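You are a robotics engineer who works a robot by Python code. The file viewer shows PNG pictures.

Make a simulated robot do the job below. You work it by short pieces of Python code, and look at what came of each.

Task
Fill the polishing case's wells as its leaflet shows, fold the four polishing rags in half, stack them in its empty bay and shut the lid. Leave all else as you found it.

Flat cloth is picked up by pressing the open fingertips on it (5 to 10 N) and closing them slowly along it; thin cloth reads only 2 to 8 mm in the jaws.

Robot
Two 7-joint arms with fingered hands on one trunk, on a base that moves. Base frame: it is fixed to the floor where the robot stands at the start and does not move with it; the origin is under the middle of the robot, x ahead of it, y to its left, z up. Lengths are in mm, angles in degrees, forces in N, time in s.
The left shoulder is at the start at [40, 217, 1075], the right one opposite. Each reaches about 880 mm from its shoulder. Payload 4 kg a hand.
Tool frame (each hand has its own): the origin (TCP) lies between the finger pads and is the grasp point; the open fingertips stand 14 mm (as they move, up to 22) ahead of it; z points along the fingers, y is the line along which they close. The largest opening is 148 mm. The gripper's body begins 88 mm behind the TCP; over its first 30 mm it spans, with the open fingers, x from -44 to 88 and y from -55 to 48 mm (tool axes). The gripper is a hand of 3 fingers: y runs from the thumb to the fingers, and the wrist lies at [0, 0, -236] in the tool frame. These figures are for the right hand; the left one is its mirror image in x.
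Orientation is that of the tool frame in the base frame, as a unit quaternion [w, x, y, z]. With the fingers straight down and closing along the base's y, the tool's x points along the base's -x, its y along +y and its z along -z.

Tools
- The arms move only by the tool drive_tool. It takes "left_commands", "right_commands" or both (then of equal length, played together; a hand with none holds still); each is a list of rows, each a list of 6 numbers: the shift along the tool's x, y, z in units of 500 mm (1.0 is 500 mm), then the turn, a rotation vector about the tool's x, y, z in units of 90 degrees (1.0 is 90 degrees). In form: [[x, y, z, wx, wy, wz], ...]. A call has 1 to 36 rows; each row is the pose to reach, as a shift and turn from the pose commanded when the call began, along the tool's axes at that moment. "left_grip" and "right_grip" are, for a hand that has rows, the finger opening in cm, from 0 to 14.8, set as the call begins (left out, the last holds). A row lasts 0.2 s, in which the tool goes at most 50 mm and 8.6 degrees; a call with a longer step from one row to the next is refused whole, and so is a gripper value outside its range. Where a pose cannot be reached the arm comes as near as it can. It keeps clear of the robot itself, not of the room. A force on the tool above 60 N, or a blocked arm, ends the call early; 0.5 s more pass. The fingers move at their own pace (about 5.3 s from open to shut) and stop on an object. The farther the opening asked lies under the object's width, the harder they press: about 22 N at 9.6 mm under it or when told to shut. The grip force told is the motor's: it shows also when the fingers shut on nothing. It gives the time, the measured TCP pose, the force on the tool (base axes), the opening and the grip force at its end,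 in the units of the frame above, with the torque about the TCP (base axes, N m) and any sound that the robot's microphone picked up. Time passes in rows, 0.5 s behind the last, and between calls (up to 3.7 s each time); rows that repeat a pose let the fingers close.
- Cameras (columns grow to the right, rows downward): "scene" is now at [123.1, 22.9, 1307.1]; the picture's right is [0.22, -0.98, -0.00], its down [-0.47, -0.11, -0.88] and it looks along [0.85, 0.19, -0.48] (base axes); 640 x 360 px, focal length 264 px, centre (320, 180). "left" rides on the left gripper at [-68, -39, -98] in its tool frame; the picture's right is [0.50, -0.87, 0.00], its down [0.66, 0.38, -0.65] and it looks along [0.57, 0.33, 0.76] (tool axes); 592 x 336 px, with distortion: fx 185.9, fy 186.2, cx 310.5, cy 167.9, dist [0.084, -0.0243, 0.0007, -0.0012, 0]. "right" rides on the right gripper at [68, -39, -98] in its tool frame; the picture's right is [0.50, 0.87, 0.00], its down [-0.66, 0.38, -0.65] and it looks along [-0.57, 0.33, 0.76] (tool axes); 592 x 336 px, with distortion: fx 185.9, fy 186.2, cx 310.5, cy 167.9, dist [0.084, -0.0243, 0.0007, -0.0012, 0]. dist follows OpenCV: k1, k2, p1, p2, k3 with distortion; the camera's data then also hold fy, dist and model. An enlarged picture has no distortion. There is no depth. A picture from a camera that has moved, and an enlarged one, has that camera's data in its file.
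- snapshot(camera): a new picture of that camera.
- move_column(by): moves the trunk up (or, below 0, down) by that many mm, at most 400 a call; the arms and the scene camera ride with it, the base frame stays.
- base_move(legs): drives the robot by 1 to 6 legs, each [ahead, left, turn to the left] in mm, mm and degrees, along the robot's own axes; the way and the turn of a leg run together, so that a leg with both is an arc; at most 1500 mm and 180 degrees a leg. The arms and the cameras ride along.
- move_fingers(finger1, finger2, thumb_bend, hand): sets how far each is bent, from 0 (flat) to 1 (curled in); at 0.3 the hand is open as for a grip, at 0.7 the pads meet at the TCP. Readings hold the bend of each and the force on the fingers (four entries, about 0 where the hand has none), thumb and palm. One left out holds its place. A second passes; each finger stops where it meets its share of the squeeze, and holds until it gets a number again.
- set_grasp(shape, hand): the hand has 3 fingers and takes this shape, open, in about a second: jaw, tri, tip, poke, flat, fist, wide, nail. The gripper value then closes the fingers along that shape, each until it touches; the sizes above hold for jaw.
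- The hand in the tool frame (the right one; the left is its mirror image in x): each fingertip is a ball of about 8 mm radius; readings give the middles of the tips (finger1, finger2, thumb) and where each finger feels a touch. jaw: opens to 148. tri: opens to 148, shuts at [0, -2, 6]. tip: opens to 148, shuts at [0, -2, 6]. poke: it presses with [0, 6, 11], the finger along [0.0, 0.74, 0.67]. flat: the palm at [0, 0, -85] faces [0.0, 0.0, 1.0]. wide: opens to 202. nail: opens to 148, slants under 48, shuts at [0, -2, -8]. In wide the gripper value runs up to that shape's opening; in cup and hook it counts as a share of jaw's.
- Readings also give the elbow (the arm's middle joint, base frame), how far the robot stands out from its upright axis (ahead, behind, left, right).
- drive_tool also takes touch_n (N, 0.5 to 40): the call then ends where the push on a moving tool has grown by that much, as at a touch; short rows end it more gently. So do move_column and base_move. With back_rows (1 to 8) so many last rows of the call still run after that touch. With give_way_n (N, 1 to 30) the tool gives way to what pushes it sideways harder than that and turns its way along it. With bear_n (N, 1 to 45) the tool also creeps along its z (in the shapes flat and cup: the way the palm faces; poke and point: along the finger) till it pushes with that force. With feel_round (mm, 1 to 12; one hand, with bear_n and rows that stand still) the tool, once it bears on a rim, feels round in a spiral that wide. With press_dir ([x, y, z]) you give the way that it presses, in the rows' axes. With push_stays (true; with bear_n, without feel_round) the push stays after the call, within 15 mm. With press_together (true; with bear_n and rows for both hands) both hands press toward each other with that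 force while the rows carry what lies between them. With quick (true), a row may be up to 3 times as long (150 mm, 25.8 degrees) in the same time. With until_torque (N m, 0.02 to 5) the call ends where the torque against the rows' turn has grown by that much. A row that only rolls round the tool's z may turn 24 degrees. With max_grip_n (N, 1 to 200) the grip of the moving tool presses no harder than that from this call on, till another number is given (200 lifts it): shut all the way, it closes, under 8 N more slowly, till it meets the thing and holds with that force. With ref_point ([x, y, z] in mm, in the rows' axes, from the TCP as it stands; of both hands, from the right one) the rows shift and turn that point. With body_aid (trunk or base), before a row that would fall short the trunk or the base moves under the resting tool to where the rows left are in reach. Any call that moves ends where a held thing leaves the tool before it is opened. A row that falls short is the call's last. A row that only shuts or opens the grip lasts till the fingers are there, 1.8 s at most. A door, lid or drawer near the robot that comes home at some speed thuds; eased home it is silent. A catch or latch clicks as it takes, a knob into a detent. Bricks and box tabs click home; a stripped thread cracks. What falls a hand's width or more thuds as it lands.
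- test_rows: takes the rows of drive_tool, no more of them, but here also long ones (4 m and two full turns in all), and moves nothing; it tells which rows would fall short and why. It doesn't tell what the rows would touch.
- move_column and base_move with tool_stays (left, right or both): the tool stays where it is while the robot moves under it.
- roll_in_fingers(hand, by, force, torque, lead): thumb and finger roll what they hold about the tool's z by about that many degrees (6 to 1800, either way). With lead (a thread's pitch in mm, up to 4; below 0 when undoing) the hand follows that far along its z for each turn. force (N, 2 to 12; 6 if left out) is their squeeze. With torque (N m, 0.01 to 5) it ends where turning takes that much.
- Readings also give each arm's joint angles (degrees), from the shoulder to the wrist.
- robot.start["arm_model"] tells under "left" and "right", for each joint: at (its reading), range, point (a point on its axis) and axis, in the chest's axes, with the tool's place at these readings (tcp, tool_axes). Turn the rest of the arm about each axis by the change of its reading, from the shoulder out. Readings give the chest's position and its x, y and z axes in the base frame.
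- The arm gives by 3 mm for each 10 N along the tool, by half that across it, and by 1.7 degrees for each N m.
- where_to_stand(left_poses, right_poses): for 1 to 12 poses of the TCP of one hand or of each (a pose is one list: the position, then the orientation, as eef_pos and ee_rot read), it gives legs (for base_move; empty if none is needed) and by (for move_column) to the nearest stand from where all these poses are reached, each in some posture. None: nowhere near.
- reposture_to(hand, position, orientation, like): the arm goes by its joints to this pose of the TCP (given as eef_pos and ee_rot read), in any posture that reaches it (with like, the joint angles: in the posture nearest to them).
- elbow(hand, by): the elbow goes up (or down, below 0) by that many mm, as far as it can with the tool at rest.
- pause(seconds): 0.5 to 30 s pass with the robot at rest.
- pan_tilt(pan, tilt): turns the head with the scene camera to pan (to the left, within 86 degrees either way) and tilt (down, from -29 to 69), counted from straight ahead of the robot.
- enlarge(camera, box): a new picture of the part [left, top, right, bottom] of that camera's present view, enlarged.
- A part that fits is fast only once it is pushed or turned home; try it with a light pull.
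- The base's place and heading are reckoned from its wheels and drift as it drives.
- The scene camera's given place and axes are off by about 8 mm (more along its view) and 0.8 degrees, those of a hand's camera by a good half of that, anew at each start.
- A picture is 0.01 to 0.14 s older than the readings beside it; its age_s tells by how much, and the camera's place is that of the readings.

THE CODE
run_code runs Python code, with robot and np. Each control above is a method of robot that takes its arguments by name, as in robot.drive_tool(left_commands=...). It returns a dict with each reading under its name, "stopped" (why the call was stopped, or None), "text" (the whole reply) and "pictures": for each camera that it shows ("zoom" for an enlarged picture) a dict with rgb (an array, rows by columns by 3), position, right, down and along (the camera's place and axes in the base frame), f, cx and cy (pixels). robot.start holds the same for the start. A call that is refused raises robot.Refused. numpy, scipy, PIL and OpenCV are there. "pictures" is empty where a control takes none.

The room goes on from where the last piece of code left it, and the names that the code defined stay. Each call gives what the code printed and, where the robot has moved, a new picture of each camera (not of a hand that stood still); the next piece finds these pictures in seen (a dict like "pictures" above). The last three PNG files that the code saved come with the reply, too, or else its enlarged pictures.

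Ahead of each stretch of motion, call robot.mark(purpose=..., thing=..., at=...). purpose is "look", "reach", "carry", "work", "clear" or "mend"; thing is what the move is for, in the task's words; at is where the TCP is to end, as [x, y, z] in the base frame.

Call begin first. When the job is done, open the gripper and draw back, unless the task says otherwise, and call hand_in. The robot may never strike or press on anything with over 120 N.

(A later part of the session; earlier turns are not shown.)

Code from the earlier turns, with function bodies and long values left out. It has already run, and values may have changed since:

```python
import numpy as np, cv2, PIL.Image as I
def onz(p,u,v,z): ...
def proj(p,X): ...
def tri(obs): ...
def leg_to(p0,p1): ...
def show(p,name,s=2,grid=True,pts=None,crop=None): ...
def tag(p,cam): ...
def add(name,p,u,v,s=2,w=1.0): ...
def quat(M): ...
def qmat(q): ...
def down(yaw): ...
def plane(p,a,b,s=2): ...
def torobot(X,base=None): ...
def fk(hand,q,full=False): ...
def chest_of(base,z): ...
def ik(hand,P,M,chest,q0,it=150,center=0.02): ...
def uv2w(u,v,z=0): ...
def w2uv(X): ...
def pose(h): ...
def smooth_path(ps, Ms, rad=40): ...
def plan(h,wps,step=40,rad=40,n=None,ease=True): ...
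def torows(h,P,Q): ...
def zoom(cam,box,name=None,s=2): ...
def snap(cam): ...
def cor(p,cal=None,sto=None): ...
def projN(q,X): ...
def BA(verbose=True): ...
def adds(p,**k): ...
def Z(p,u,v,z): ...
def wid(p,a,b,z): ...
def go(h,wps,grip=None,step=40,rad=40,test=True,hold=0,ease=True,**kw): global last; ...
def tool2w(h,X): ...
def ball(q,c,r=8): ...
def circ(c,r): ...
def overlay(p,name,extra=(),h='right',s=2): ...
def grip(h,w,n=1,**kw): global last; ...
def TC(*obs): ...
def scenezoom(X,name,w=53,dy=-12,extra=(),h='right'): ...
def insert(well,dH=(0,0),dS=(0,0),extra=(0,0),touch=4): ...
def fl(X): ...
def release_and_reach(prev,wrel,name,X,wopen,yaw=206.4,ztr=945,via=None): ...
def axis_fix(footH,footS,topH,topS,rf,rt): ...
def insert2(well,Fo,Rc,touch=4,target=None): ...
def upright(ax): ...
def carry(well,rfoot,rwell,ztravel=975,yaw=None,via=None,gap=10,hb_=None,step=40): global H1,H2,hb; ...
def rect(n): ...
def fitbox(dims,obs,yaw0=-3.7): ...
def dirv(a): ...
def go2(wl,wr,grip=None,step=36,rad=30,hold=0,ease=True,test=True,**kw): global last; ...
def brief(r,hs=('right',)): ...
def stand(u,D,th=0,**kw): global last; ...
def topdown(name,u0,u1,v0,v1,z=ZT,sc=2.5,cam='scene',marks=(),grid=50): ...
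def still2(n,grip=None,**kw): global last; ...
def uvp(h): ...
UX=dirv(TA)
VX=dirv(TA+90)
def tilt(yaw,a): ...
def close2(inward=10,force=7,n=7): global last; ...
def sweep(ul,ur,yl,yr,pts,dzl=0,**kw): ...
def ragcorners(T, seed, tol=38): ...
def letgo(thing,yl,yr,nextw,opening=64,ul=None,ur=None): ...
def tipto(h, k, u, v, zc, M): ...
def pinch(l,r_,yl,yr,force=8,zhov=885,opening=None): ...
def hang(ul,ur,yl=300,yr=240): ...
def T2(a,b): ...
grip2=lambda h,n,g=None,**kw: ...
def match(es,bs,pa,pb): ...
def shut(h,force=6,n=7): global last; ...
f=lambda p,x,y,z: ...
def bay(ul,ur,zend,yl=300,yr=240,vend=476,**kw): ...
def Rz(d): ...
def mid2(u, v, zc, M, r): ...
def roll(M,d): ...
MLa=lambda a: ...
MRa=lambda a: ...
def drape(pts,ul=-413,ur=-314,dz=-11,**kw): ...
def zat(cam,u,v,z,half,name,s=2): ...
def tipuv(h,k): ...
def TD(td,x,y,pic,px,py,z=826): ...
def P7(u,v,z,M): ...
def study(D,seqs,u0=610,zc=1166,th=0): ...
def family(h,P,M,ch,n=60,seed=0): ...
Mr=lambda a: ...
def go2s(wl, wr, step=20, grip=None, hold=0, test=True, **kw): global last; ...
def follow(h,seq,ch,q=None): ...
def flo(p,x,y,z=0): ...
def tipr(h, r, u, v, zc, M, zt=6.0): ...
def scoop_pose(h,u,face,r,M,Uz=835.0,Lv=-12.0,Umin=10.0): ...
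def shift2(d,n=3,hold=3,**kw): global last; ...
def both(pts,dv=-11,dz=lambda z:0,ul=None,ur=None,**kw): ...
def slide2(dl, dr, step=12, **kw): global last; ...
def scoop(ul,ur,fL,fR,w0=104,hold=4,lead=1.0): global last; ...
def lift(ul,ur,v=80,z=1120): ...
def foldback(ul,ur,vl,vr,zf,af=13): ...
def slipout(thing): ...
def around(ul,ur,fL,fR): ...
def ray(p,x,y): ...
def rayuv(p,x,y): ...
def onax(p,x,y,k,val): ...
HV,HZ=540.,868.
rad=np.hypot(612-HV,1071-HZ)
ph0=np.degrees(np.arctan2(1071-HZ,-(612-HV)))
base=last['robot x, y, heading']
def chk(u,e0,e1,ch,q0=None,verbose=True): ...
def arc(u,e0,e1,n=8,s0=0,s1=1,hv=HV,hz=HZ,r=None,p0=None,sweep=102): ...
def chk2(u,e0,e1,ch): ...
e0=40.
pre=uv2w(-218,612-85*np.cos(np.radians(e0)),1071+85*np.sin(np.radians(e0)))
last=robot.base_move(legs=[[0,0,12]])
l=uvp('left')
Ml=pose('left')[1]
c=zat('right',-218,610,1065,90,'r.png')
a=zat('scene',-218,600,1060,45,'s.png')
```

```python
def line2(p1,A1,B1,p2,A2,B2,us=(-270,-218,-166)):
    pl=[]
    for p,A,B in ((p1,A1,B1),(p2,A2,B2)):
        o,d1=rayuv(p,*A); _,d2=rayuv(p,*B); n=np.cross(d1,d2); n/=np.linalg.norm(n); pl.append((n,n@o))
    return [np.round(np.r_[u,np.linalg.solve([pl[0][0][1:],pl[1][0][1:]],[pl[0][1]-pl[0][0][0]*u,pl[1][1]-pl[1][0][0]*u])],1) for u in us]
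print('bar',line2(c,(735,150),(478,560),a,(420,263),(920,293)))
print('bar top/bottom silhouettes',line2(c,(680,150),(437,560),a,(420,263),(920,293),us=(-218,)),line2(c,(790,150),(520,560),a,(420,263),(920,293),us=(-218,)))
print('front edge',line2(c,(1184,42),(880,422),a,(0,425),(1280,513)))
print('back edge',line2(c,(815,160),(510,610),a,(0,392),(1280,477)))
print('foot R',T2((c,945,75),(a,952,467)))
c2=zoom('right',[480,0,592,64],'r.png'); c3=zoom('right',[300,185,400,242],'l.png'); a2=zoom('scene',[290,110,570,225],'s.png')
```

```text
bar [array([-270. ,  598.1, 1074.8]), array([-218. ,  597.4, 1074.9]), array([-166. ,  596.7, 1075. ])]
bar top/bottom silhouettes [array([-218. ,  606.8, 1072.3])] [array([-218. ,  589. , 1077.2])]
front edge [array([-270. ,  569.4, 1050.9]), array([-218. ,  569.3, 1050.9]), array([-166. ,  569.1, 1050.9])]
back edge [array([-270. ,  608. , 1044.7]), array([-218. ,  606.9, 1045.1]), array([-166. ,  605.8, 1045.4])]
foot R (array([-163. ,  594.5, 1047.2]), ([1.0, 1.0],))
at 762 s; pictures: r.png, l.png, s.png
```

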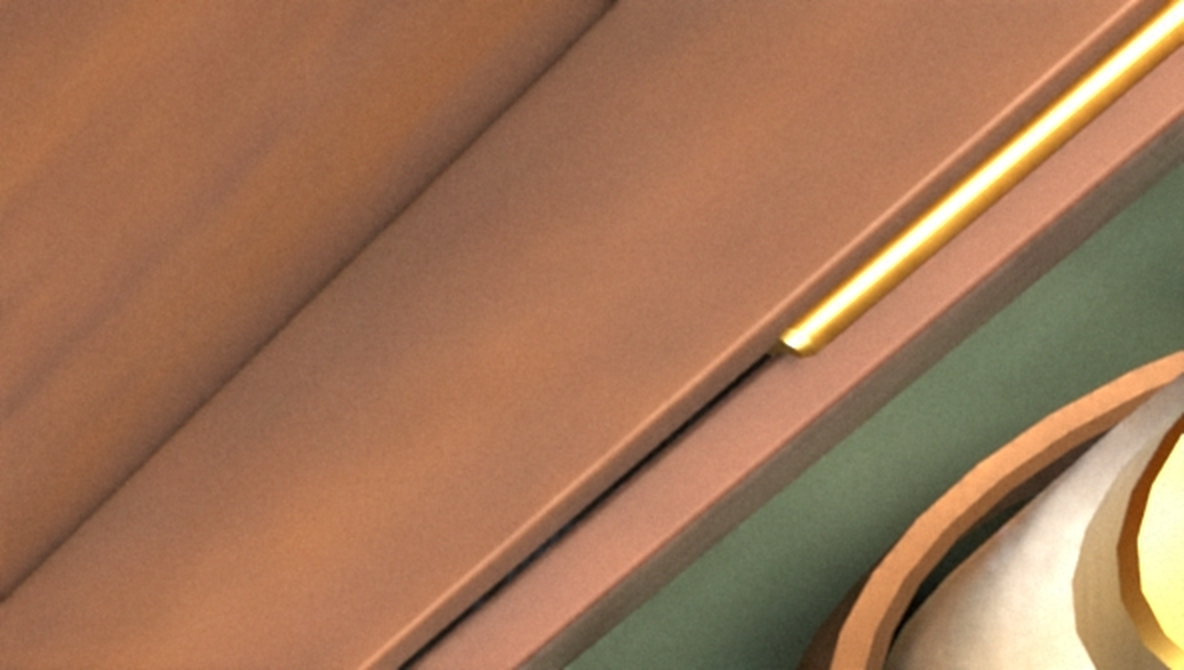

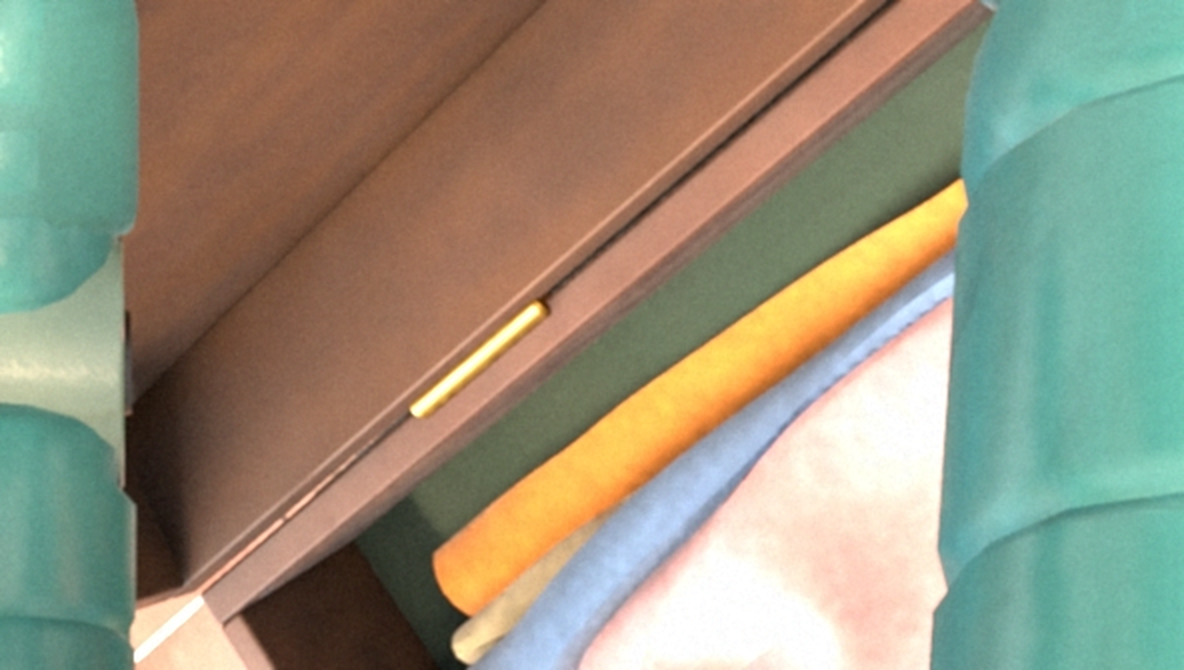

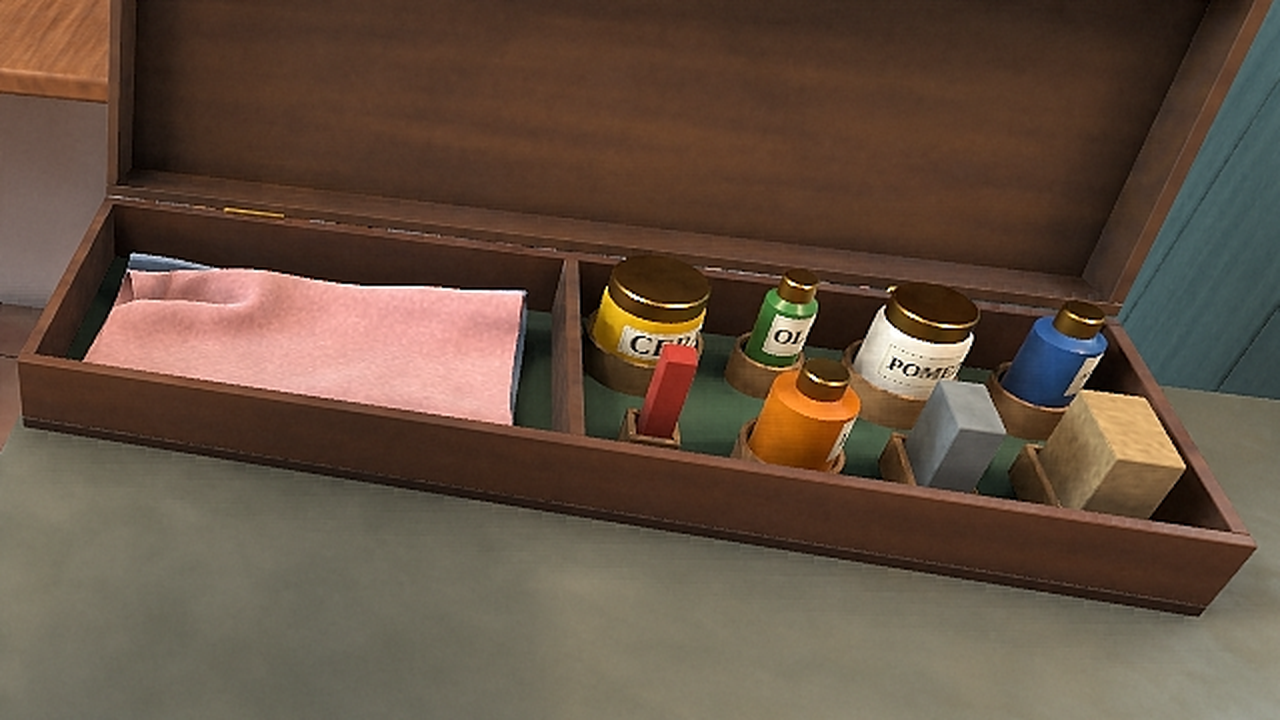

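```python
print(T2((c3,417,411),(a2,224,210)),T2((c3,541,308),(a2,284,216)),T2((c2,790,345),(a2,889,288)))
print('front rim',f(a2,1256,547,867),f(a2,19,361,867),'foot',f(a2,1201,615,819.4),f(a2,24,427,819.4))
print('posts u',onax(a,311,424,1,593),onax(a,952,467,1,593))
base=last['robot x, y, heading']
HV,HZ=536.,868.; rad=np.hypot(597.4-HV,1075-HZ); ph0=np.degrees(np.arctan2(1075-HZ,HV-597.4)); print(rad,ph0)
def chk3(e0,e1,ch):
    q=np.array(last['right_joint angles']); res=[]
    for P,M in arc(-218,e0,e1,hv=HV,hz=HZ,r=rad,p0=ph0,sweep=102):
        q,err,mg,el=ik('right',P+9*M[:,2],M,ch,q); res.append((round(err),round(mg),round(q[3])))
    return res[0],res[-2],res[-1]
for z in (1056,1030,1010,990):
    print(z,[(e1,chk3(40,e1,chest_of(base,z))) for e1 in (30,35,40)])
```

```text
(array([-440.8,  538.2,  869.2]), ([1.5, 1.5],)) (array([-400.8,  537.4,  870.3]), ([1.4, 1.4],)) (array([-39.6, 534.7, 869.2]), ([2.2, 2.2],))
front rim [ 81.9 348.1 867. ] [-521.6  353.1  867. ] foot [ 82.9 348.  819.4] [-521.8  351.5  819.4]
posts u [-272.8  593.  1047.4] [-162.3  593.  1047.3]
215.91424223519854 106.52132338960192
1056 [(30, ((0, 39, 41), (22, 0, 131), (70, 0, 134))), (35, ((0, 39, 41), (0, 0, 129), (34, 0, 132))), (40, ((0, 39, 41), (0, 7, 127), (6, 0, 130)))]
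1030 [(30, ((0, 33, 35), (5, 0, 131), (51, 0, 134))), (35, ((0, 33, 35), (0, 4, 129), (20, 0, 132))), (40, ((0, 33, 35), (0, 11, 127), (0, 2, 130)))]
1010 [(30, ((0, 27, 29), (0, 1, 131), (34, 0, 134))), (35, ((0, 27, 29), (0, 8, 128), (7, 0, 132))), (40, ((0, 27, 29), (0, 14, 126), (0, 5, 130)))]
990 [(30, ((0, 15, 17), (0, 4, 130), (25, 0, 134))), (35, ((0, 15, 17), (0, 11, 128), (0, 1, 132))), (40, ((0, 15, 17), (0, 17, 125), (0, 8, 129)))]
at 762 s; pictures: none, as the robot has not moved
```

```python
HV,HZ=536.2,869.3; BAR=np.array([597.4,1074.9]); rad=np.hypot(*(BAR-[HV,HZ])); ph0=np.degrees(np.arctan2(BAR[1]-HZ,HV-BAR[0])); UB=-217.5
def barpose(ph,e,y,z,r=None):
    r=r or rad; M=tilt(270,90-e); B=uv2w(UB,HV-r*np.cos(np.radians(ph)),HZ+r*np.sin(np.radians(ph)))
    return (B-M@np.array([0,y,z]),M)
robot.mark(purpose='reach',thing='lid of the polishing case',at=fl(barpose(ph0,40,-2.5,-3)[0]))
last=robot.move_column(by=-42); brief(last)
p1=barpose(ph0,40,-5,22); p2=barpose(ph0,40,-3.2,8); p3=barpose(ph0,40,-2.5,-3)
print([w2uv(p[0]) for p in (p1,p2,p3)])
P,Q=plan('right',[p1,p2,p3],10,8); rows=torows('right',P,Q); print(len(rows),robot.test_rows(right_commands=rows)['text'])
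last=robot.drive_tool(right_commands=rows,touch_n=6); brief(last)
c=zat('right',UB,597,1070,80,'r.png'); a=zat('scene',UB,597,1070,40,'s.png')
```

```text
t 763.5 stopped: None ['stops so far: 1, the hardest at 62 N']
  right uv [-219.   546.4 1085.3] F [0.6, -2.3, -2.2] w 38.6 gf 0.1 ff [0.0, 0.1, 0.1, 0.1, 0.1, 0.0] 
    tips [[24.0, 12.4, 5.6], [-22.6, 14.7, 5.7], [0.2, -26.5, 6.0]] q [118.0, 26.0, -103.0, 61.0, -129.0, 81.0, 29.0] chest z 1014.6
[array([-217.5,  577.3, 1085.2]), array([-217.5,  589.2, 1077.6]), array([-217.5,  598.1, 1071.1])]
7 every row is in reach
right fingertips at the last pose, as now bent (base frame): [[998.0, 158.0, 1056.0], [951.0, 161.0, 1055.0], [975.0, 186.0, 1086.0]]
t 767.0 stopped: None ['stops so far: 1, the hardest at 62 N']
  right uv [-217.4  598.6 1069.9] F [0.0, -2.2, 1.6] w 37.8 gf 0.1 ff [1.0, 1.4, 0.0, 0.0, 0.1, 0.0] 
    tips [[23.0, 13.1, 6.7], [-22.4, 12.7, 6.5], [0.2, -26.5, 6.0]] q [112.0, 18.0, -100.0, 38.0, -124.0, 74.0, 17.0] chest z 1014.7
at 767 s; pictures: scene, right, left, r.png, s.png
```

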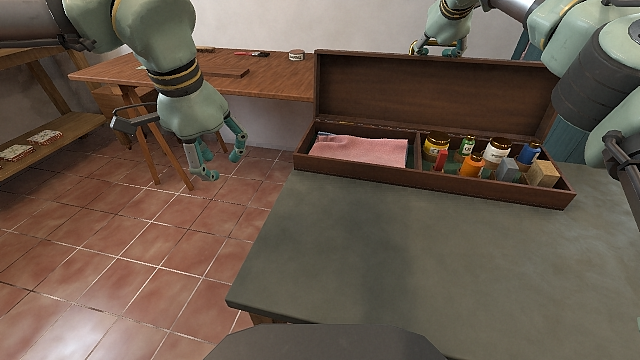

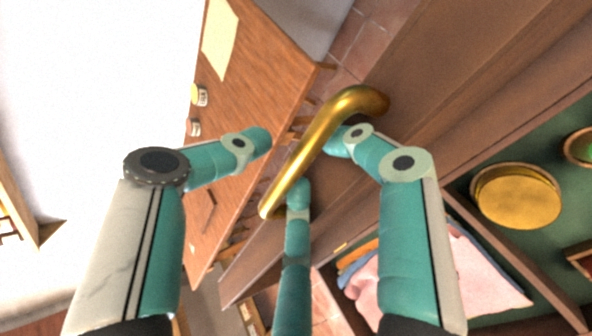

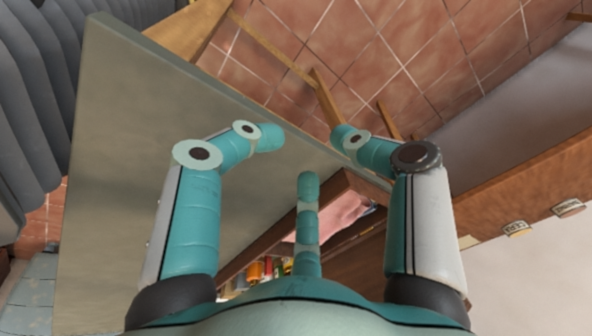

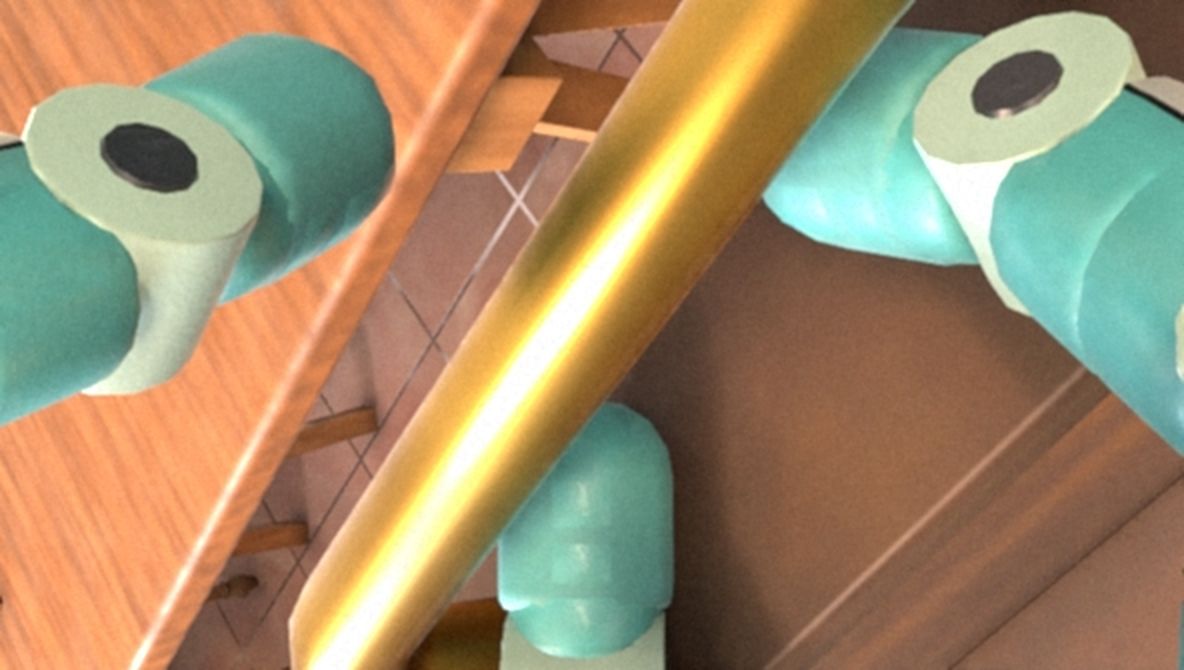

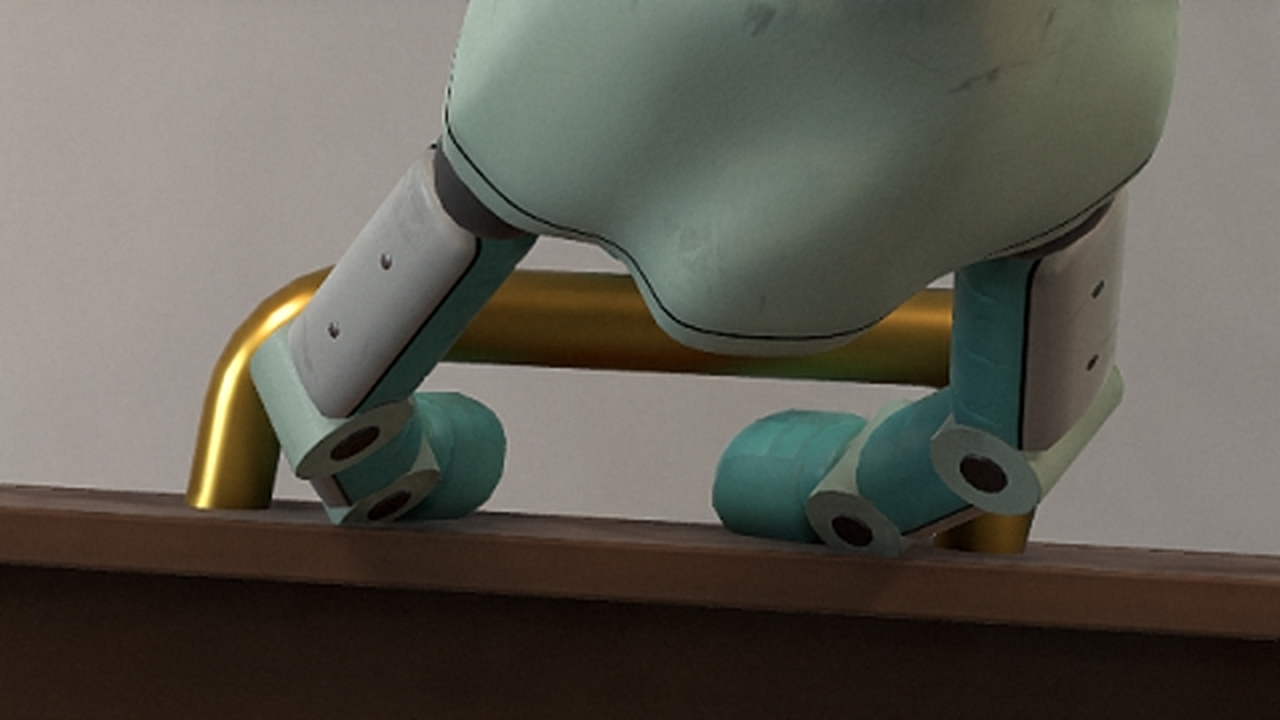

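```python
P0,M=pose('right'); P1,_=barpose(ph0,40,0.5,-6.5)
ks=[0,0.1,0.3,0.5,0.75,1,1,1,1]
rows=torows('right',[P0+(P1-P0)*k for k in ks],[M]*len(ks))
last=robot.drive_tool(right_commands=rows,right_grip=0,max_grip_n=12); brief(last)
print([l for l in last['text'].split('\n') if 'touch' in l])
c=zat('right',UB,597,1075,80,'r.png'); a=zat('scene',UB,597,1070,40,'s.png')
```

```text
t 770.4 stopped: None ['stops so far: 1, the hardest at 62 N']
  right uv [-217.7  602.9 1068. ] F [1.6, -6.5, -2.7] w 1.3 gf 11.6 ff [2.3, 1.1, 0.1, 0.0, 0.1, 0.1] 
    tips [[5.4, 4.0, 5.0], [-6.2, 4.8, 5.1], [0.3, -6.4, 3.9]] q [112.0, 17.0, -100.0, 36.0, -123.0, 74.0, 15.0] chest z 1014.7
['right_touch: [[20.0, 5.5, -9.5], [-20.1, 5.0, -9.8], -]']
at 770 s; pictures: scene, right, r.png, s.png
```

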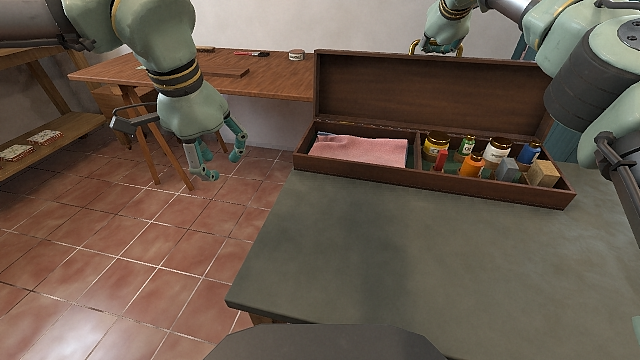

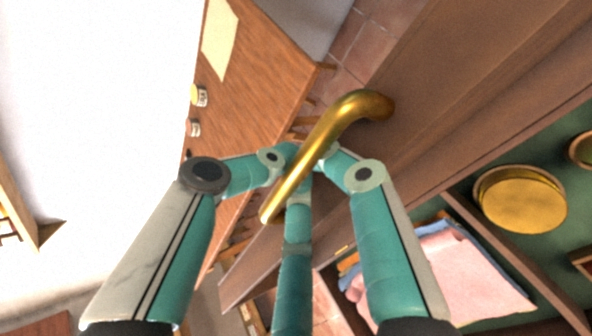

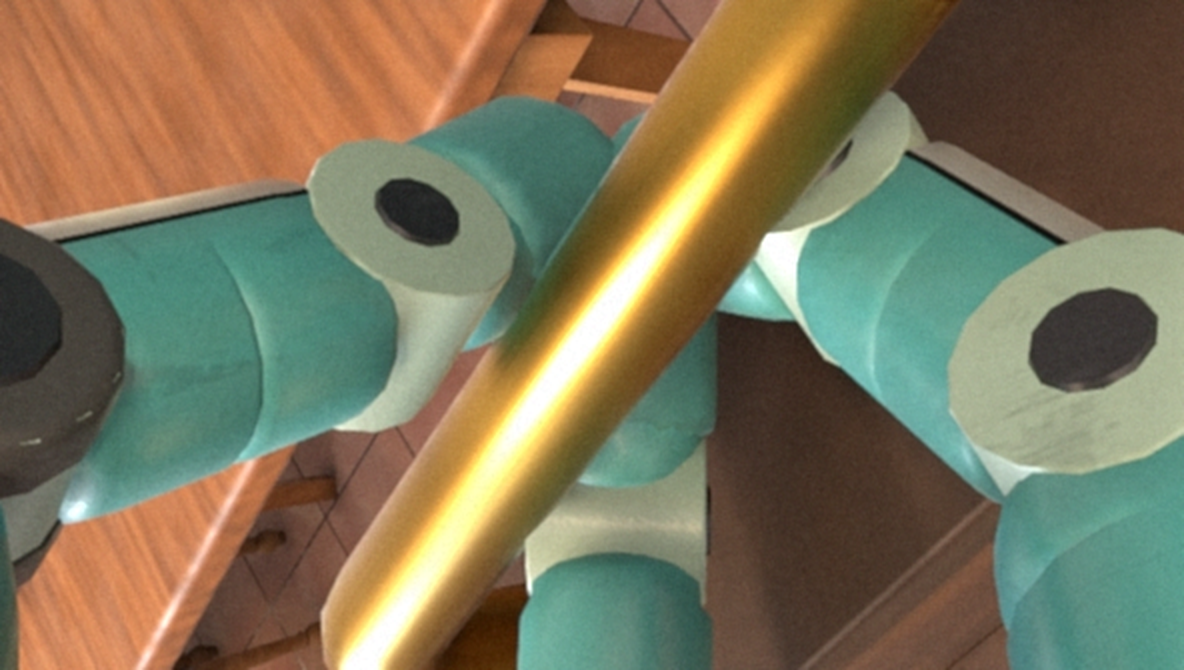

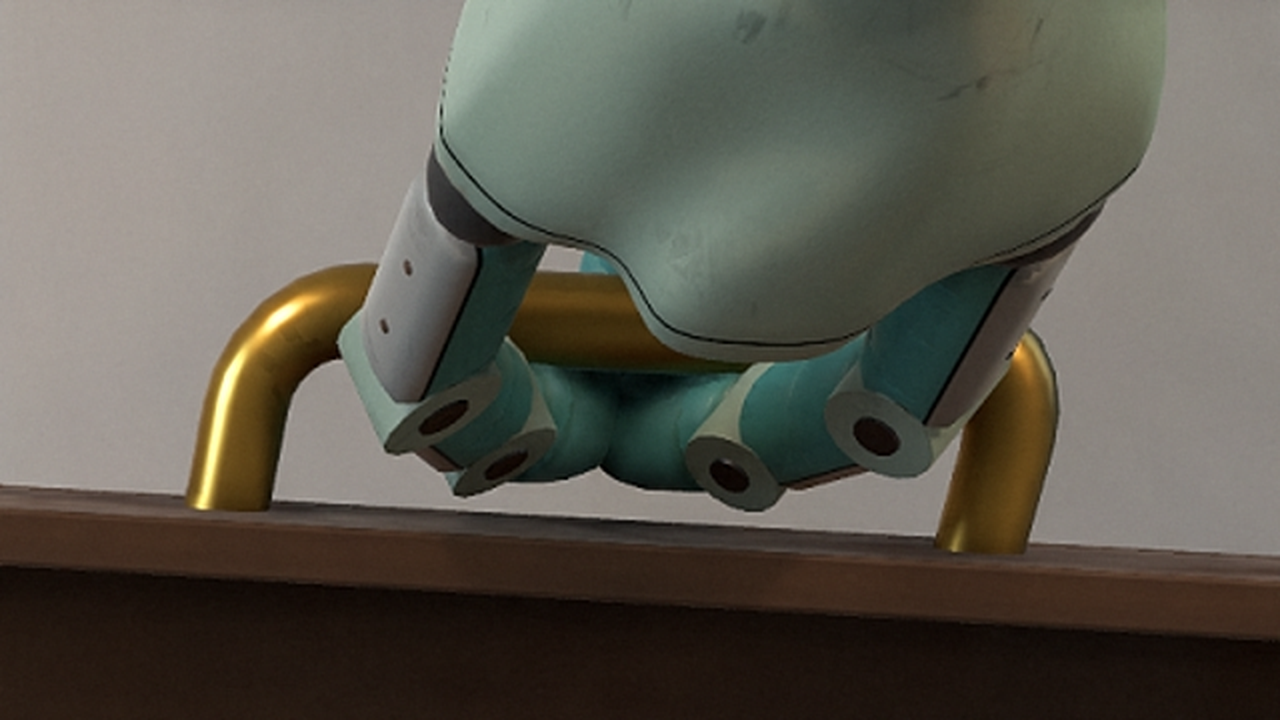

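```python
def swing(pa,pb,ea,eb,step=14,ease=(True,True),r=215.0,**kw):
    global last
    n=int(np.ceil(np.radians(abs(pb-pa))*r/step+1)); w=np.ones(n)
    if ease[0]: w[0]=.35; w[1]=.7
    if ease[1]: w[-1]=.35; w[-2]=.7
    s=np.cumsum(w)/w.sum(); W=[barpose(pa+(pb-pa)*k,ea+(eb-ea)*k,-1,-11,r) for k in s]
    rows=torows('right',[x[0] for x in W],[x[1] for x in W])
    t=robot.test_rows(right_commands=rows)['text']
    if 'every row is in reach' not in t: print(t); raise RuntimeError('short')
    last=robot.drive_tool(right_commands=rows,**kw); brief(last); print([l for l in last['text'].split('\n') if 'touch' in l])
W=[barpose(p,e,-1,-11,215) for p,e in ((90,40),(70,40),(50,41),(30,42),(15,42),(5,42))]
print(robot.test_rows(right_commands=torows('right',[x[0] for x in W],[x[1] for x in W]))['text'])
robot.mark(purpose='work',thing='lid of the polishing case',at=fl(W[-1][0]))
swing(106,66,40,40)
c=zat('right',UB,450,1065,90,'r.png')
```

```text
every row is in reach
right fingertips at the last pose, as now bent (base frame): [[962.0, -104.0, 876.0], [951.0, -104.0, 876.0], [957.0, -97.0, 885.0]]
t 773.3 stopped: None ['stops so far: 1, the hardest at 62 N']
  right uv [-217.3  456.8 1059.5] F [0.0, 0.5, -5.8] w 1.1 gf 12.4 ff [1.3, 0.6, 0.0, 0.0, 0.0, 0.1] 
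    tips [[5.4, 4.0, 5.0], [-6.2, 4.8, 5.1], [-0.4, -7.3, 5.4]] q [123.0, 36.0, -106.0, 92.0, -136.0, 89.0, 45.0] chest z 1014.7
['right_touch: [[19.8, 4.7, -10.3], [-20.6, 4.0, -10.4], -]']
at 773 s; pictures: scene, right, r.png
```

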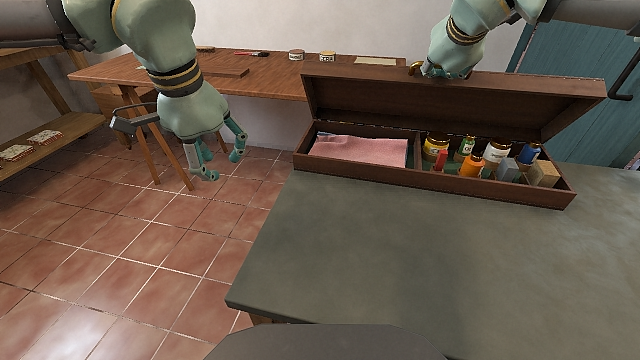

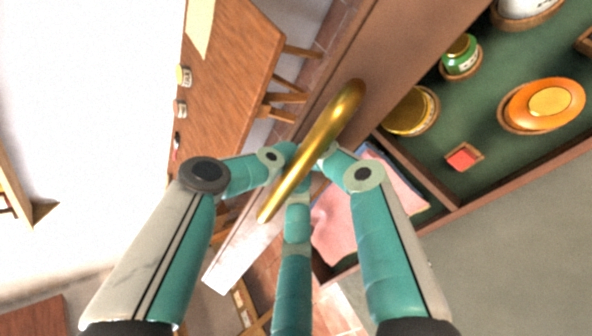

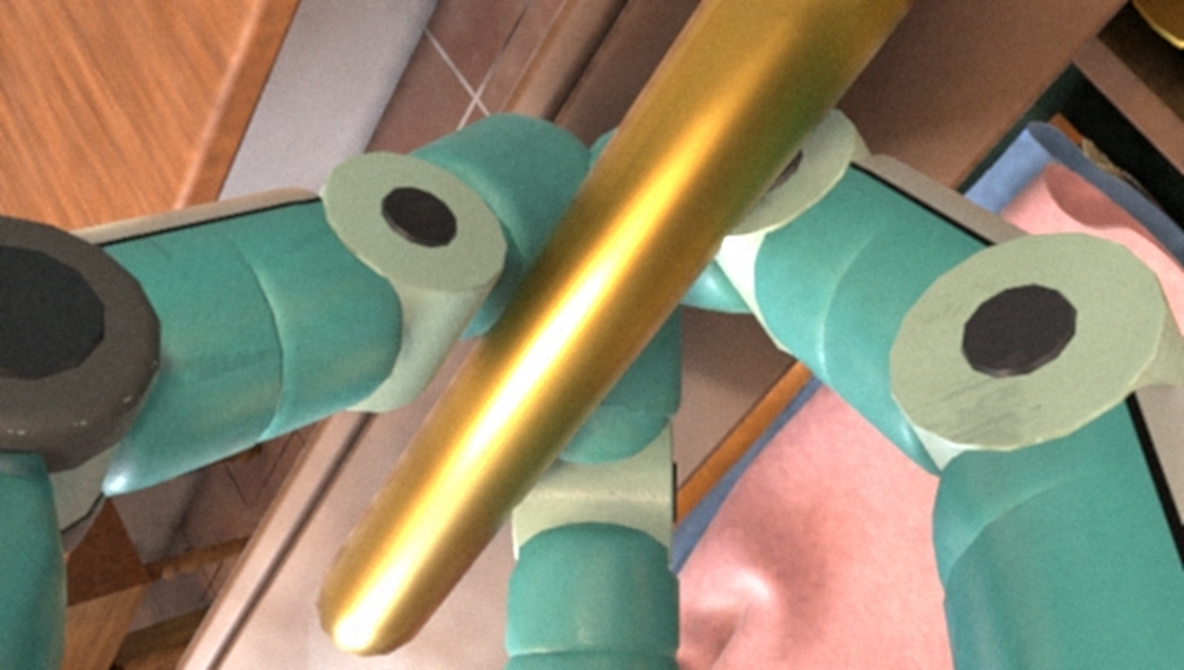

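```python
swing(66,13,40,42,r=214.0)
a=zat('scene',UB,350,880,110,'s.png'); c=zat('right',UB,330,900,110,'r.png')
```

```text
t 777.6 stopped: None ['stops so far: 1, the hardest at 62 N']
  right uv [-217.7  334.5  909.2] F [0.1, -3.2, -4.2] w 1.0 gf 11.8 ff [1.5, 1.0, 0.0, 0.0, 0.0, 0.0] 
    tips [[4.9, 2.7, 5.3], [-6.2, 2.9, 5.1], [-0.4, -7.3, 5.4]] q [117.0, 41.0, -113.0, 127.0, -156.0, 100.0, 74.0] chest z 1014.3
['right_touch: [[20.8, 4.2, -12.1], [-20.7, 3.7, -10.7], -]']
at 778 s; pictures: scene, right, s.png, r.png
```

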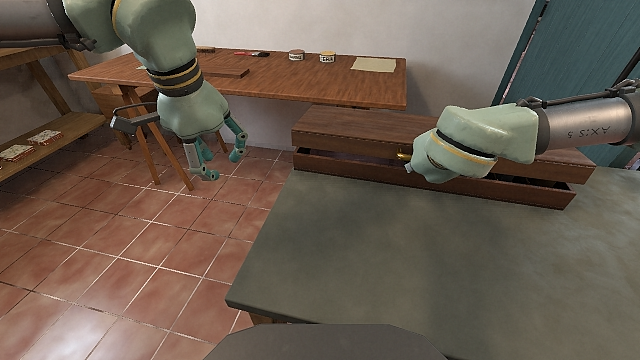

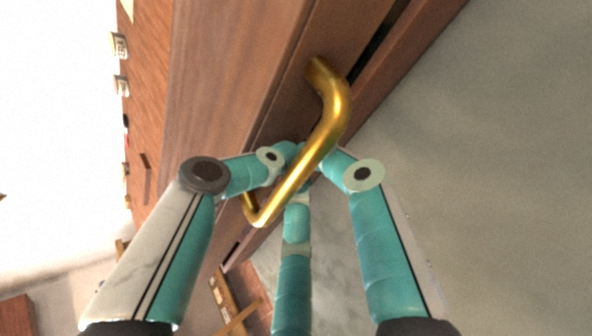

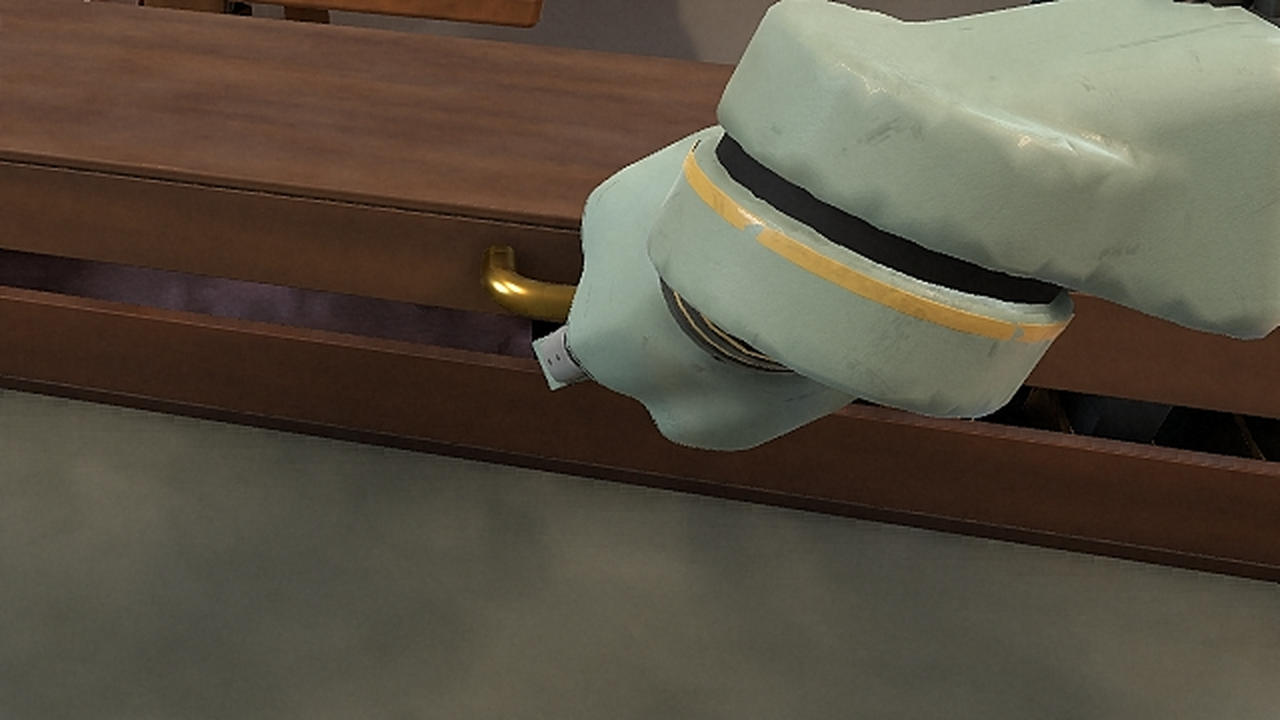

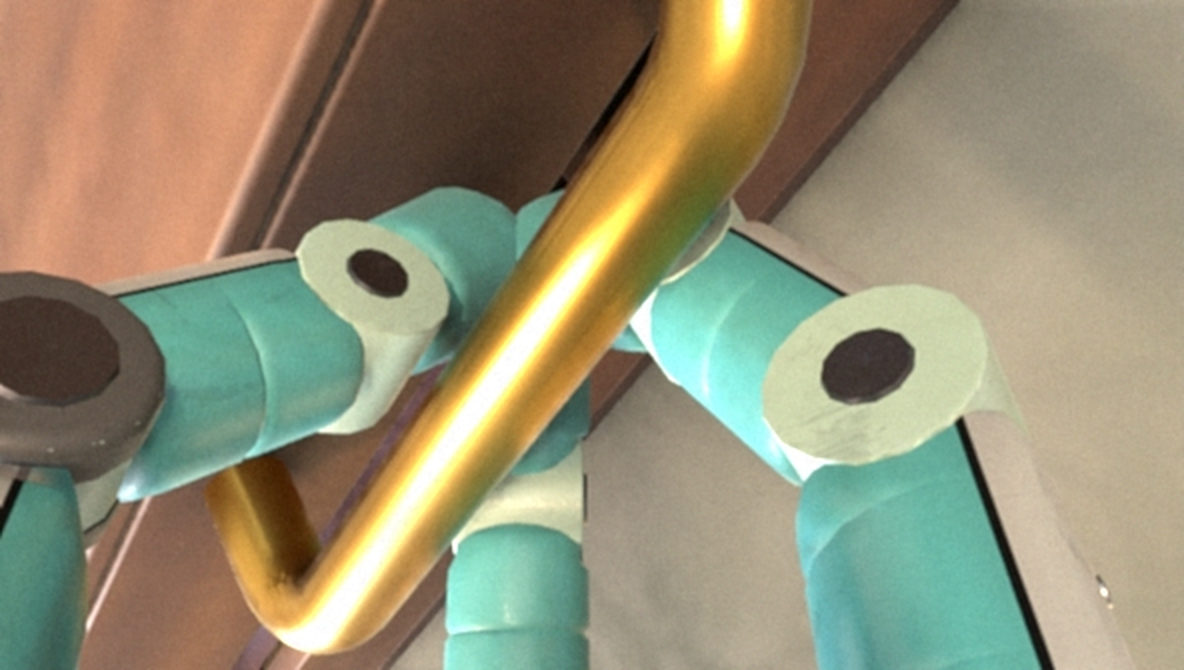

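```python
swing(13,4.6,42,42,step=4.5,ease=(False,True),r=214.0,touch_n=7)
print(last['text'][-400:])
a=zoom('scene',[280,90,610,230],'s.png'); c=zat('right',UB,340,880,130,'r.png')
```

```text
t 778.2 stopped: stopped in row 1 (right hand): the held thing left the tool; the commanded pose is now the measured one ['stops so far: 1, the hardest at 62 N']
  right uv [-218.   334.8  907.6] F [-0.4, -2.9, -2.6] w 1.0 gf 11.7 ff [0.8, 0.4, 0.0, 0.1, 0.1, 0.1] 
    tips [[4.9, 2.7, 5.3], [-6.2, 2.9, 5.1], [-0.4, -7.3, 5.4]] q [116.0, 41.0, -113.0, 127.0, -156.0, 100.0, 74.0] chest z 1014.3
['right_touch: [[20.8, 4.7, -13.5], [-20.7, 4.3, -11.5], -]']
 [-185.0, 321.0]
robot x, y, heading: [843.5, -683.4, 100.0]
stands out: [580.0, 280.0, 500.0, 510.0]
chest position: [840.1, -679.7, 1014.3]
chest axes: [[-0.1698, 0.9855, -0.0041], [-0.9855, -0.1698, 0.0], [-0.0007, 0.0041, 1.0]]
head pan, tilt: [0.0, 39.9]
stops so far: 1, the hardest at 62 N
stopped in row 1 (right hand): the held thing left the tool; the commanded pose is now the measured one
at 778 s; pictures: scene, s.png, r.png
```

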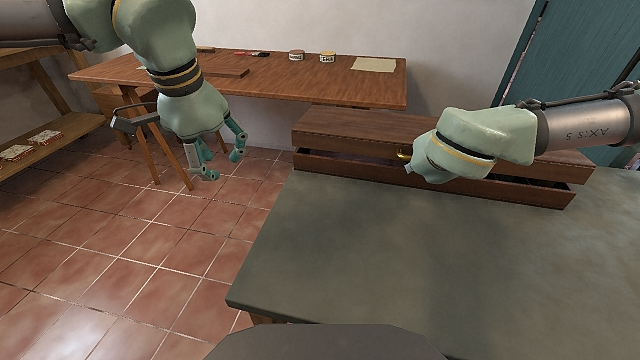

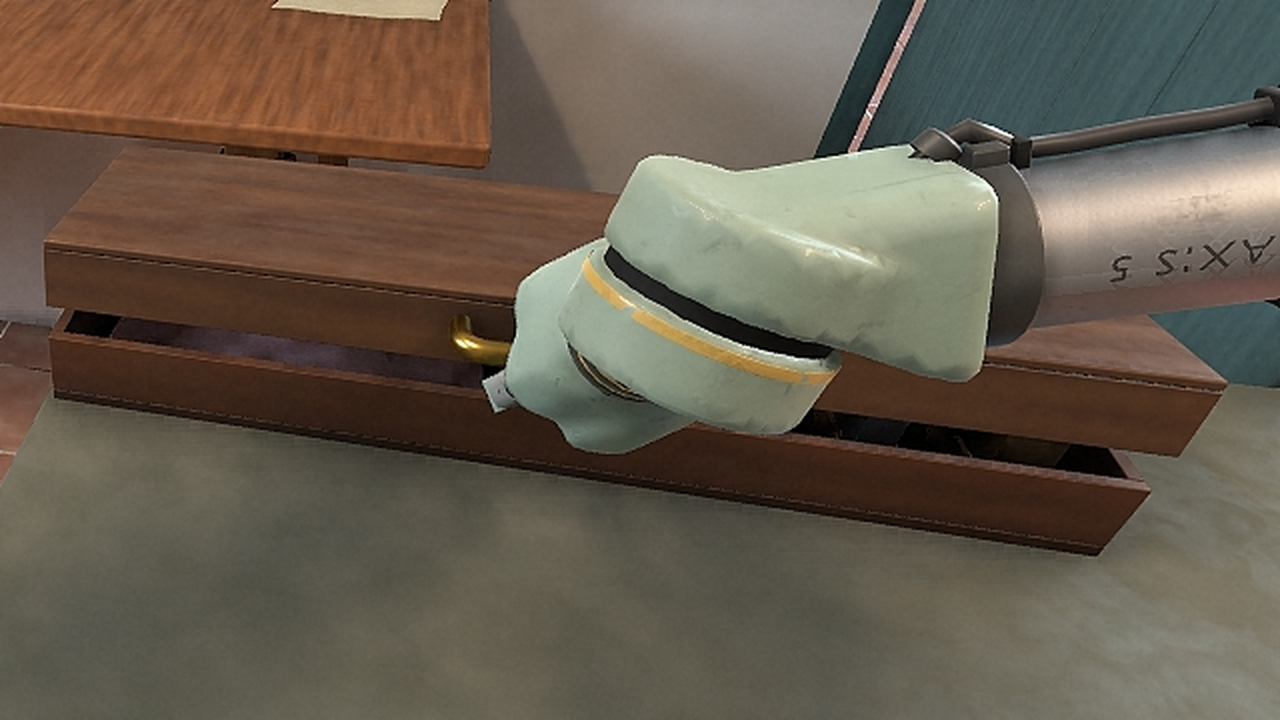

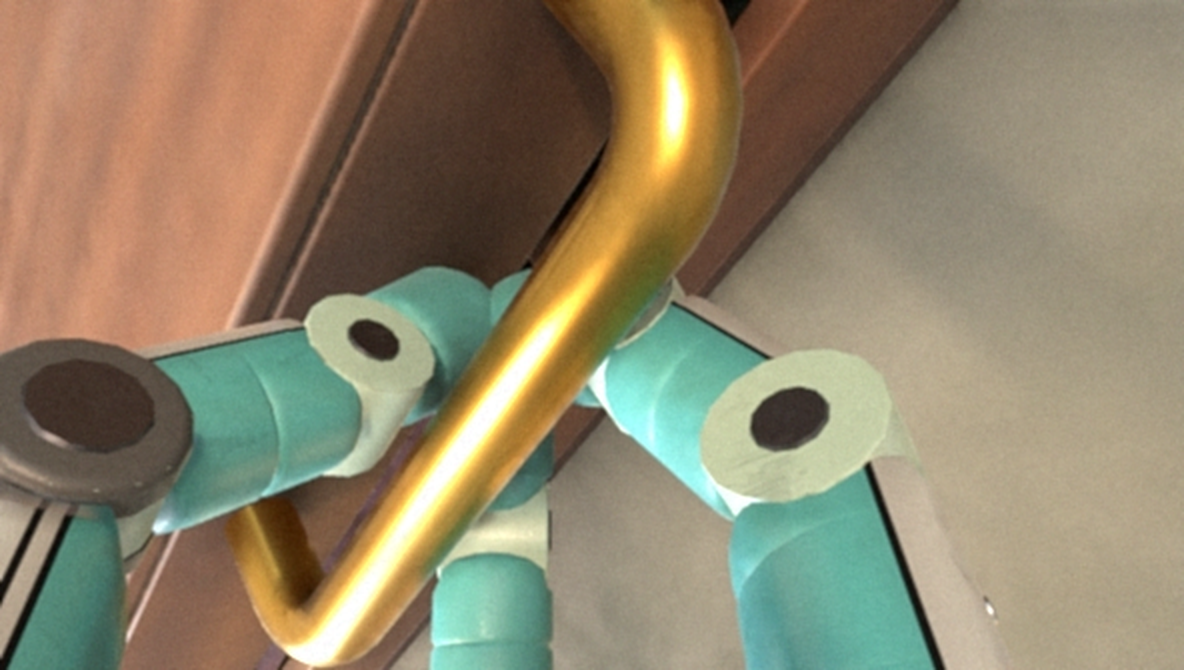

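```python
swing(12.6,4.6,42,42,step=4.5,ease=(False,True),r=214.0,touch_n=7)
a=zoom('scene',[280,90,610,230],'s.png'); c=zat('right',UB,340,880,130,'r.png')
```

```text
t 780.5 stopped: None ['stops so far: 1, the hardest at 62 N']
  right uv [-217.1  330.5  878.7] F [0.6, -2.0, -1.5] w 0.0 gf 3.1 ff [0.0, 0.1, 0.0, 0.0, 0.3, 0.0] 
    tips [[7.3, 4.2, 7.3], [-7.0, 3.8, 7.3], [0.2, -8.0, 6.7]] q [113.0, 40.0, -115.0, 129.0, -161.0, 100.0, 77.0] chest z 1014.3
['right_touch: [-, -, [0.4, -12.7, -15.3]]']
at 780 s; pictures: scene, right, s.png, r.png
```

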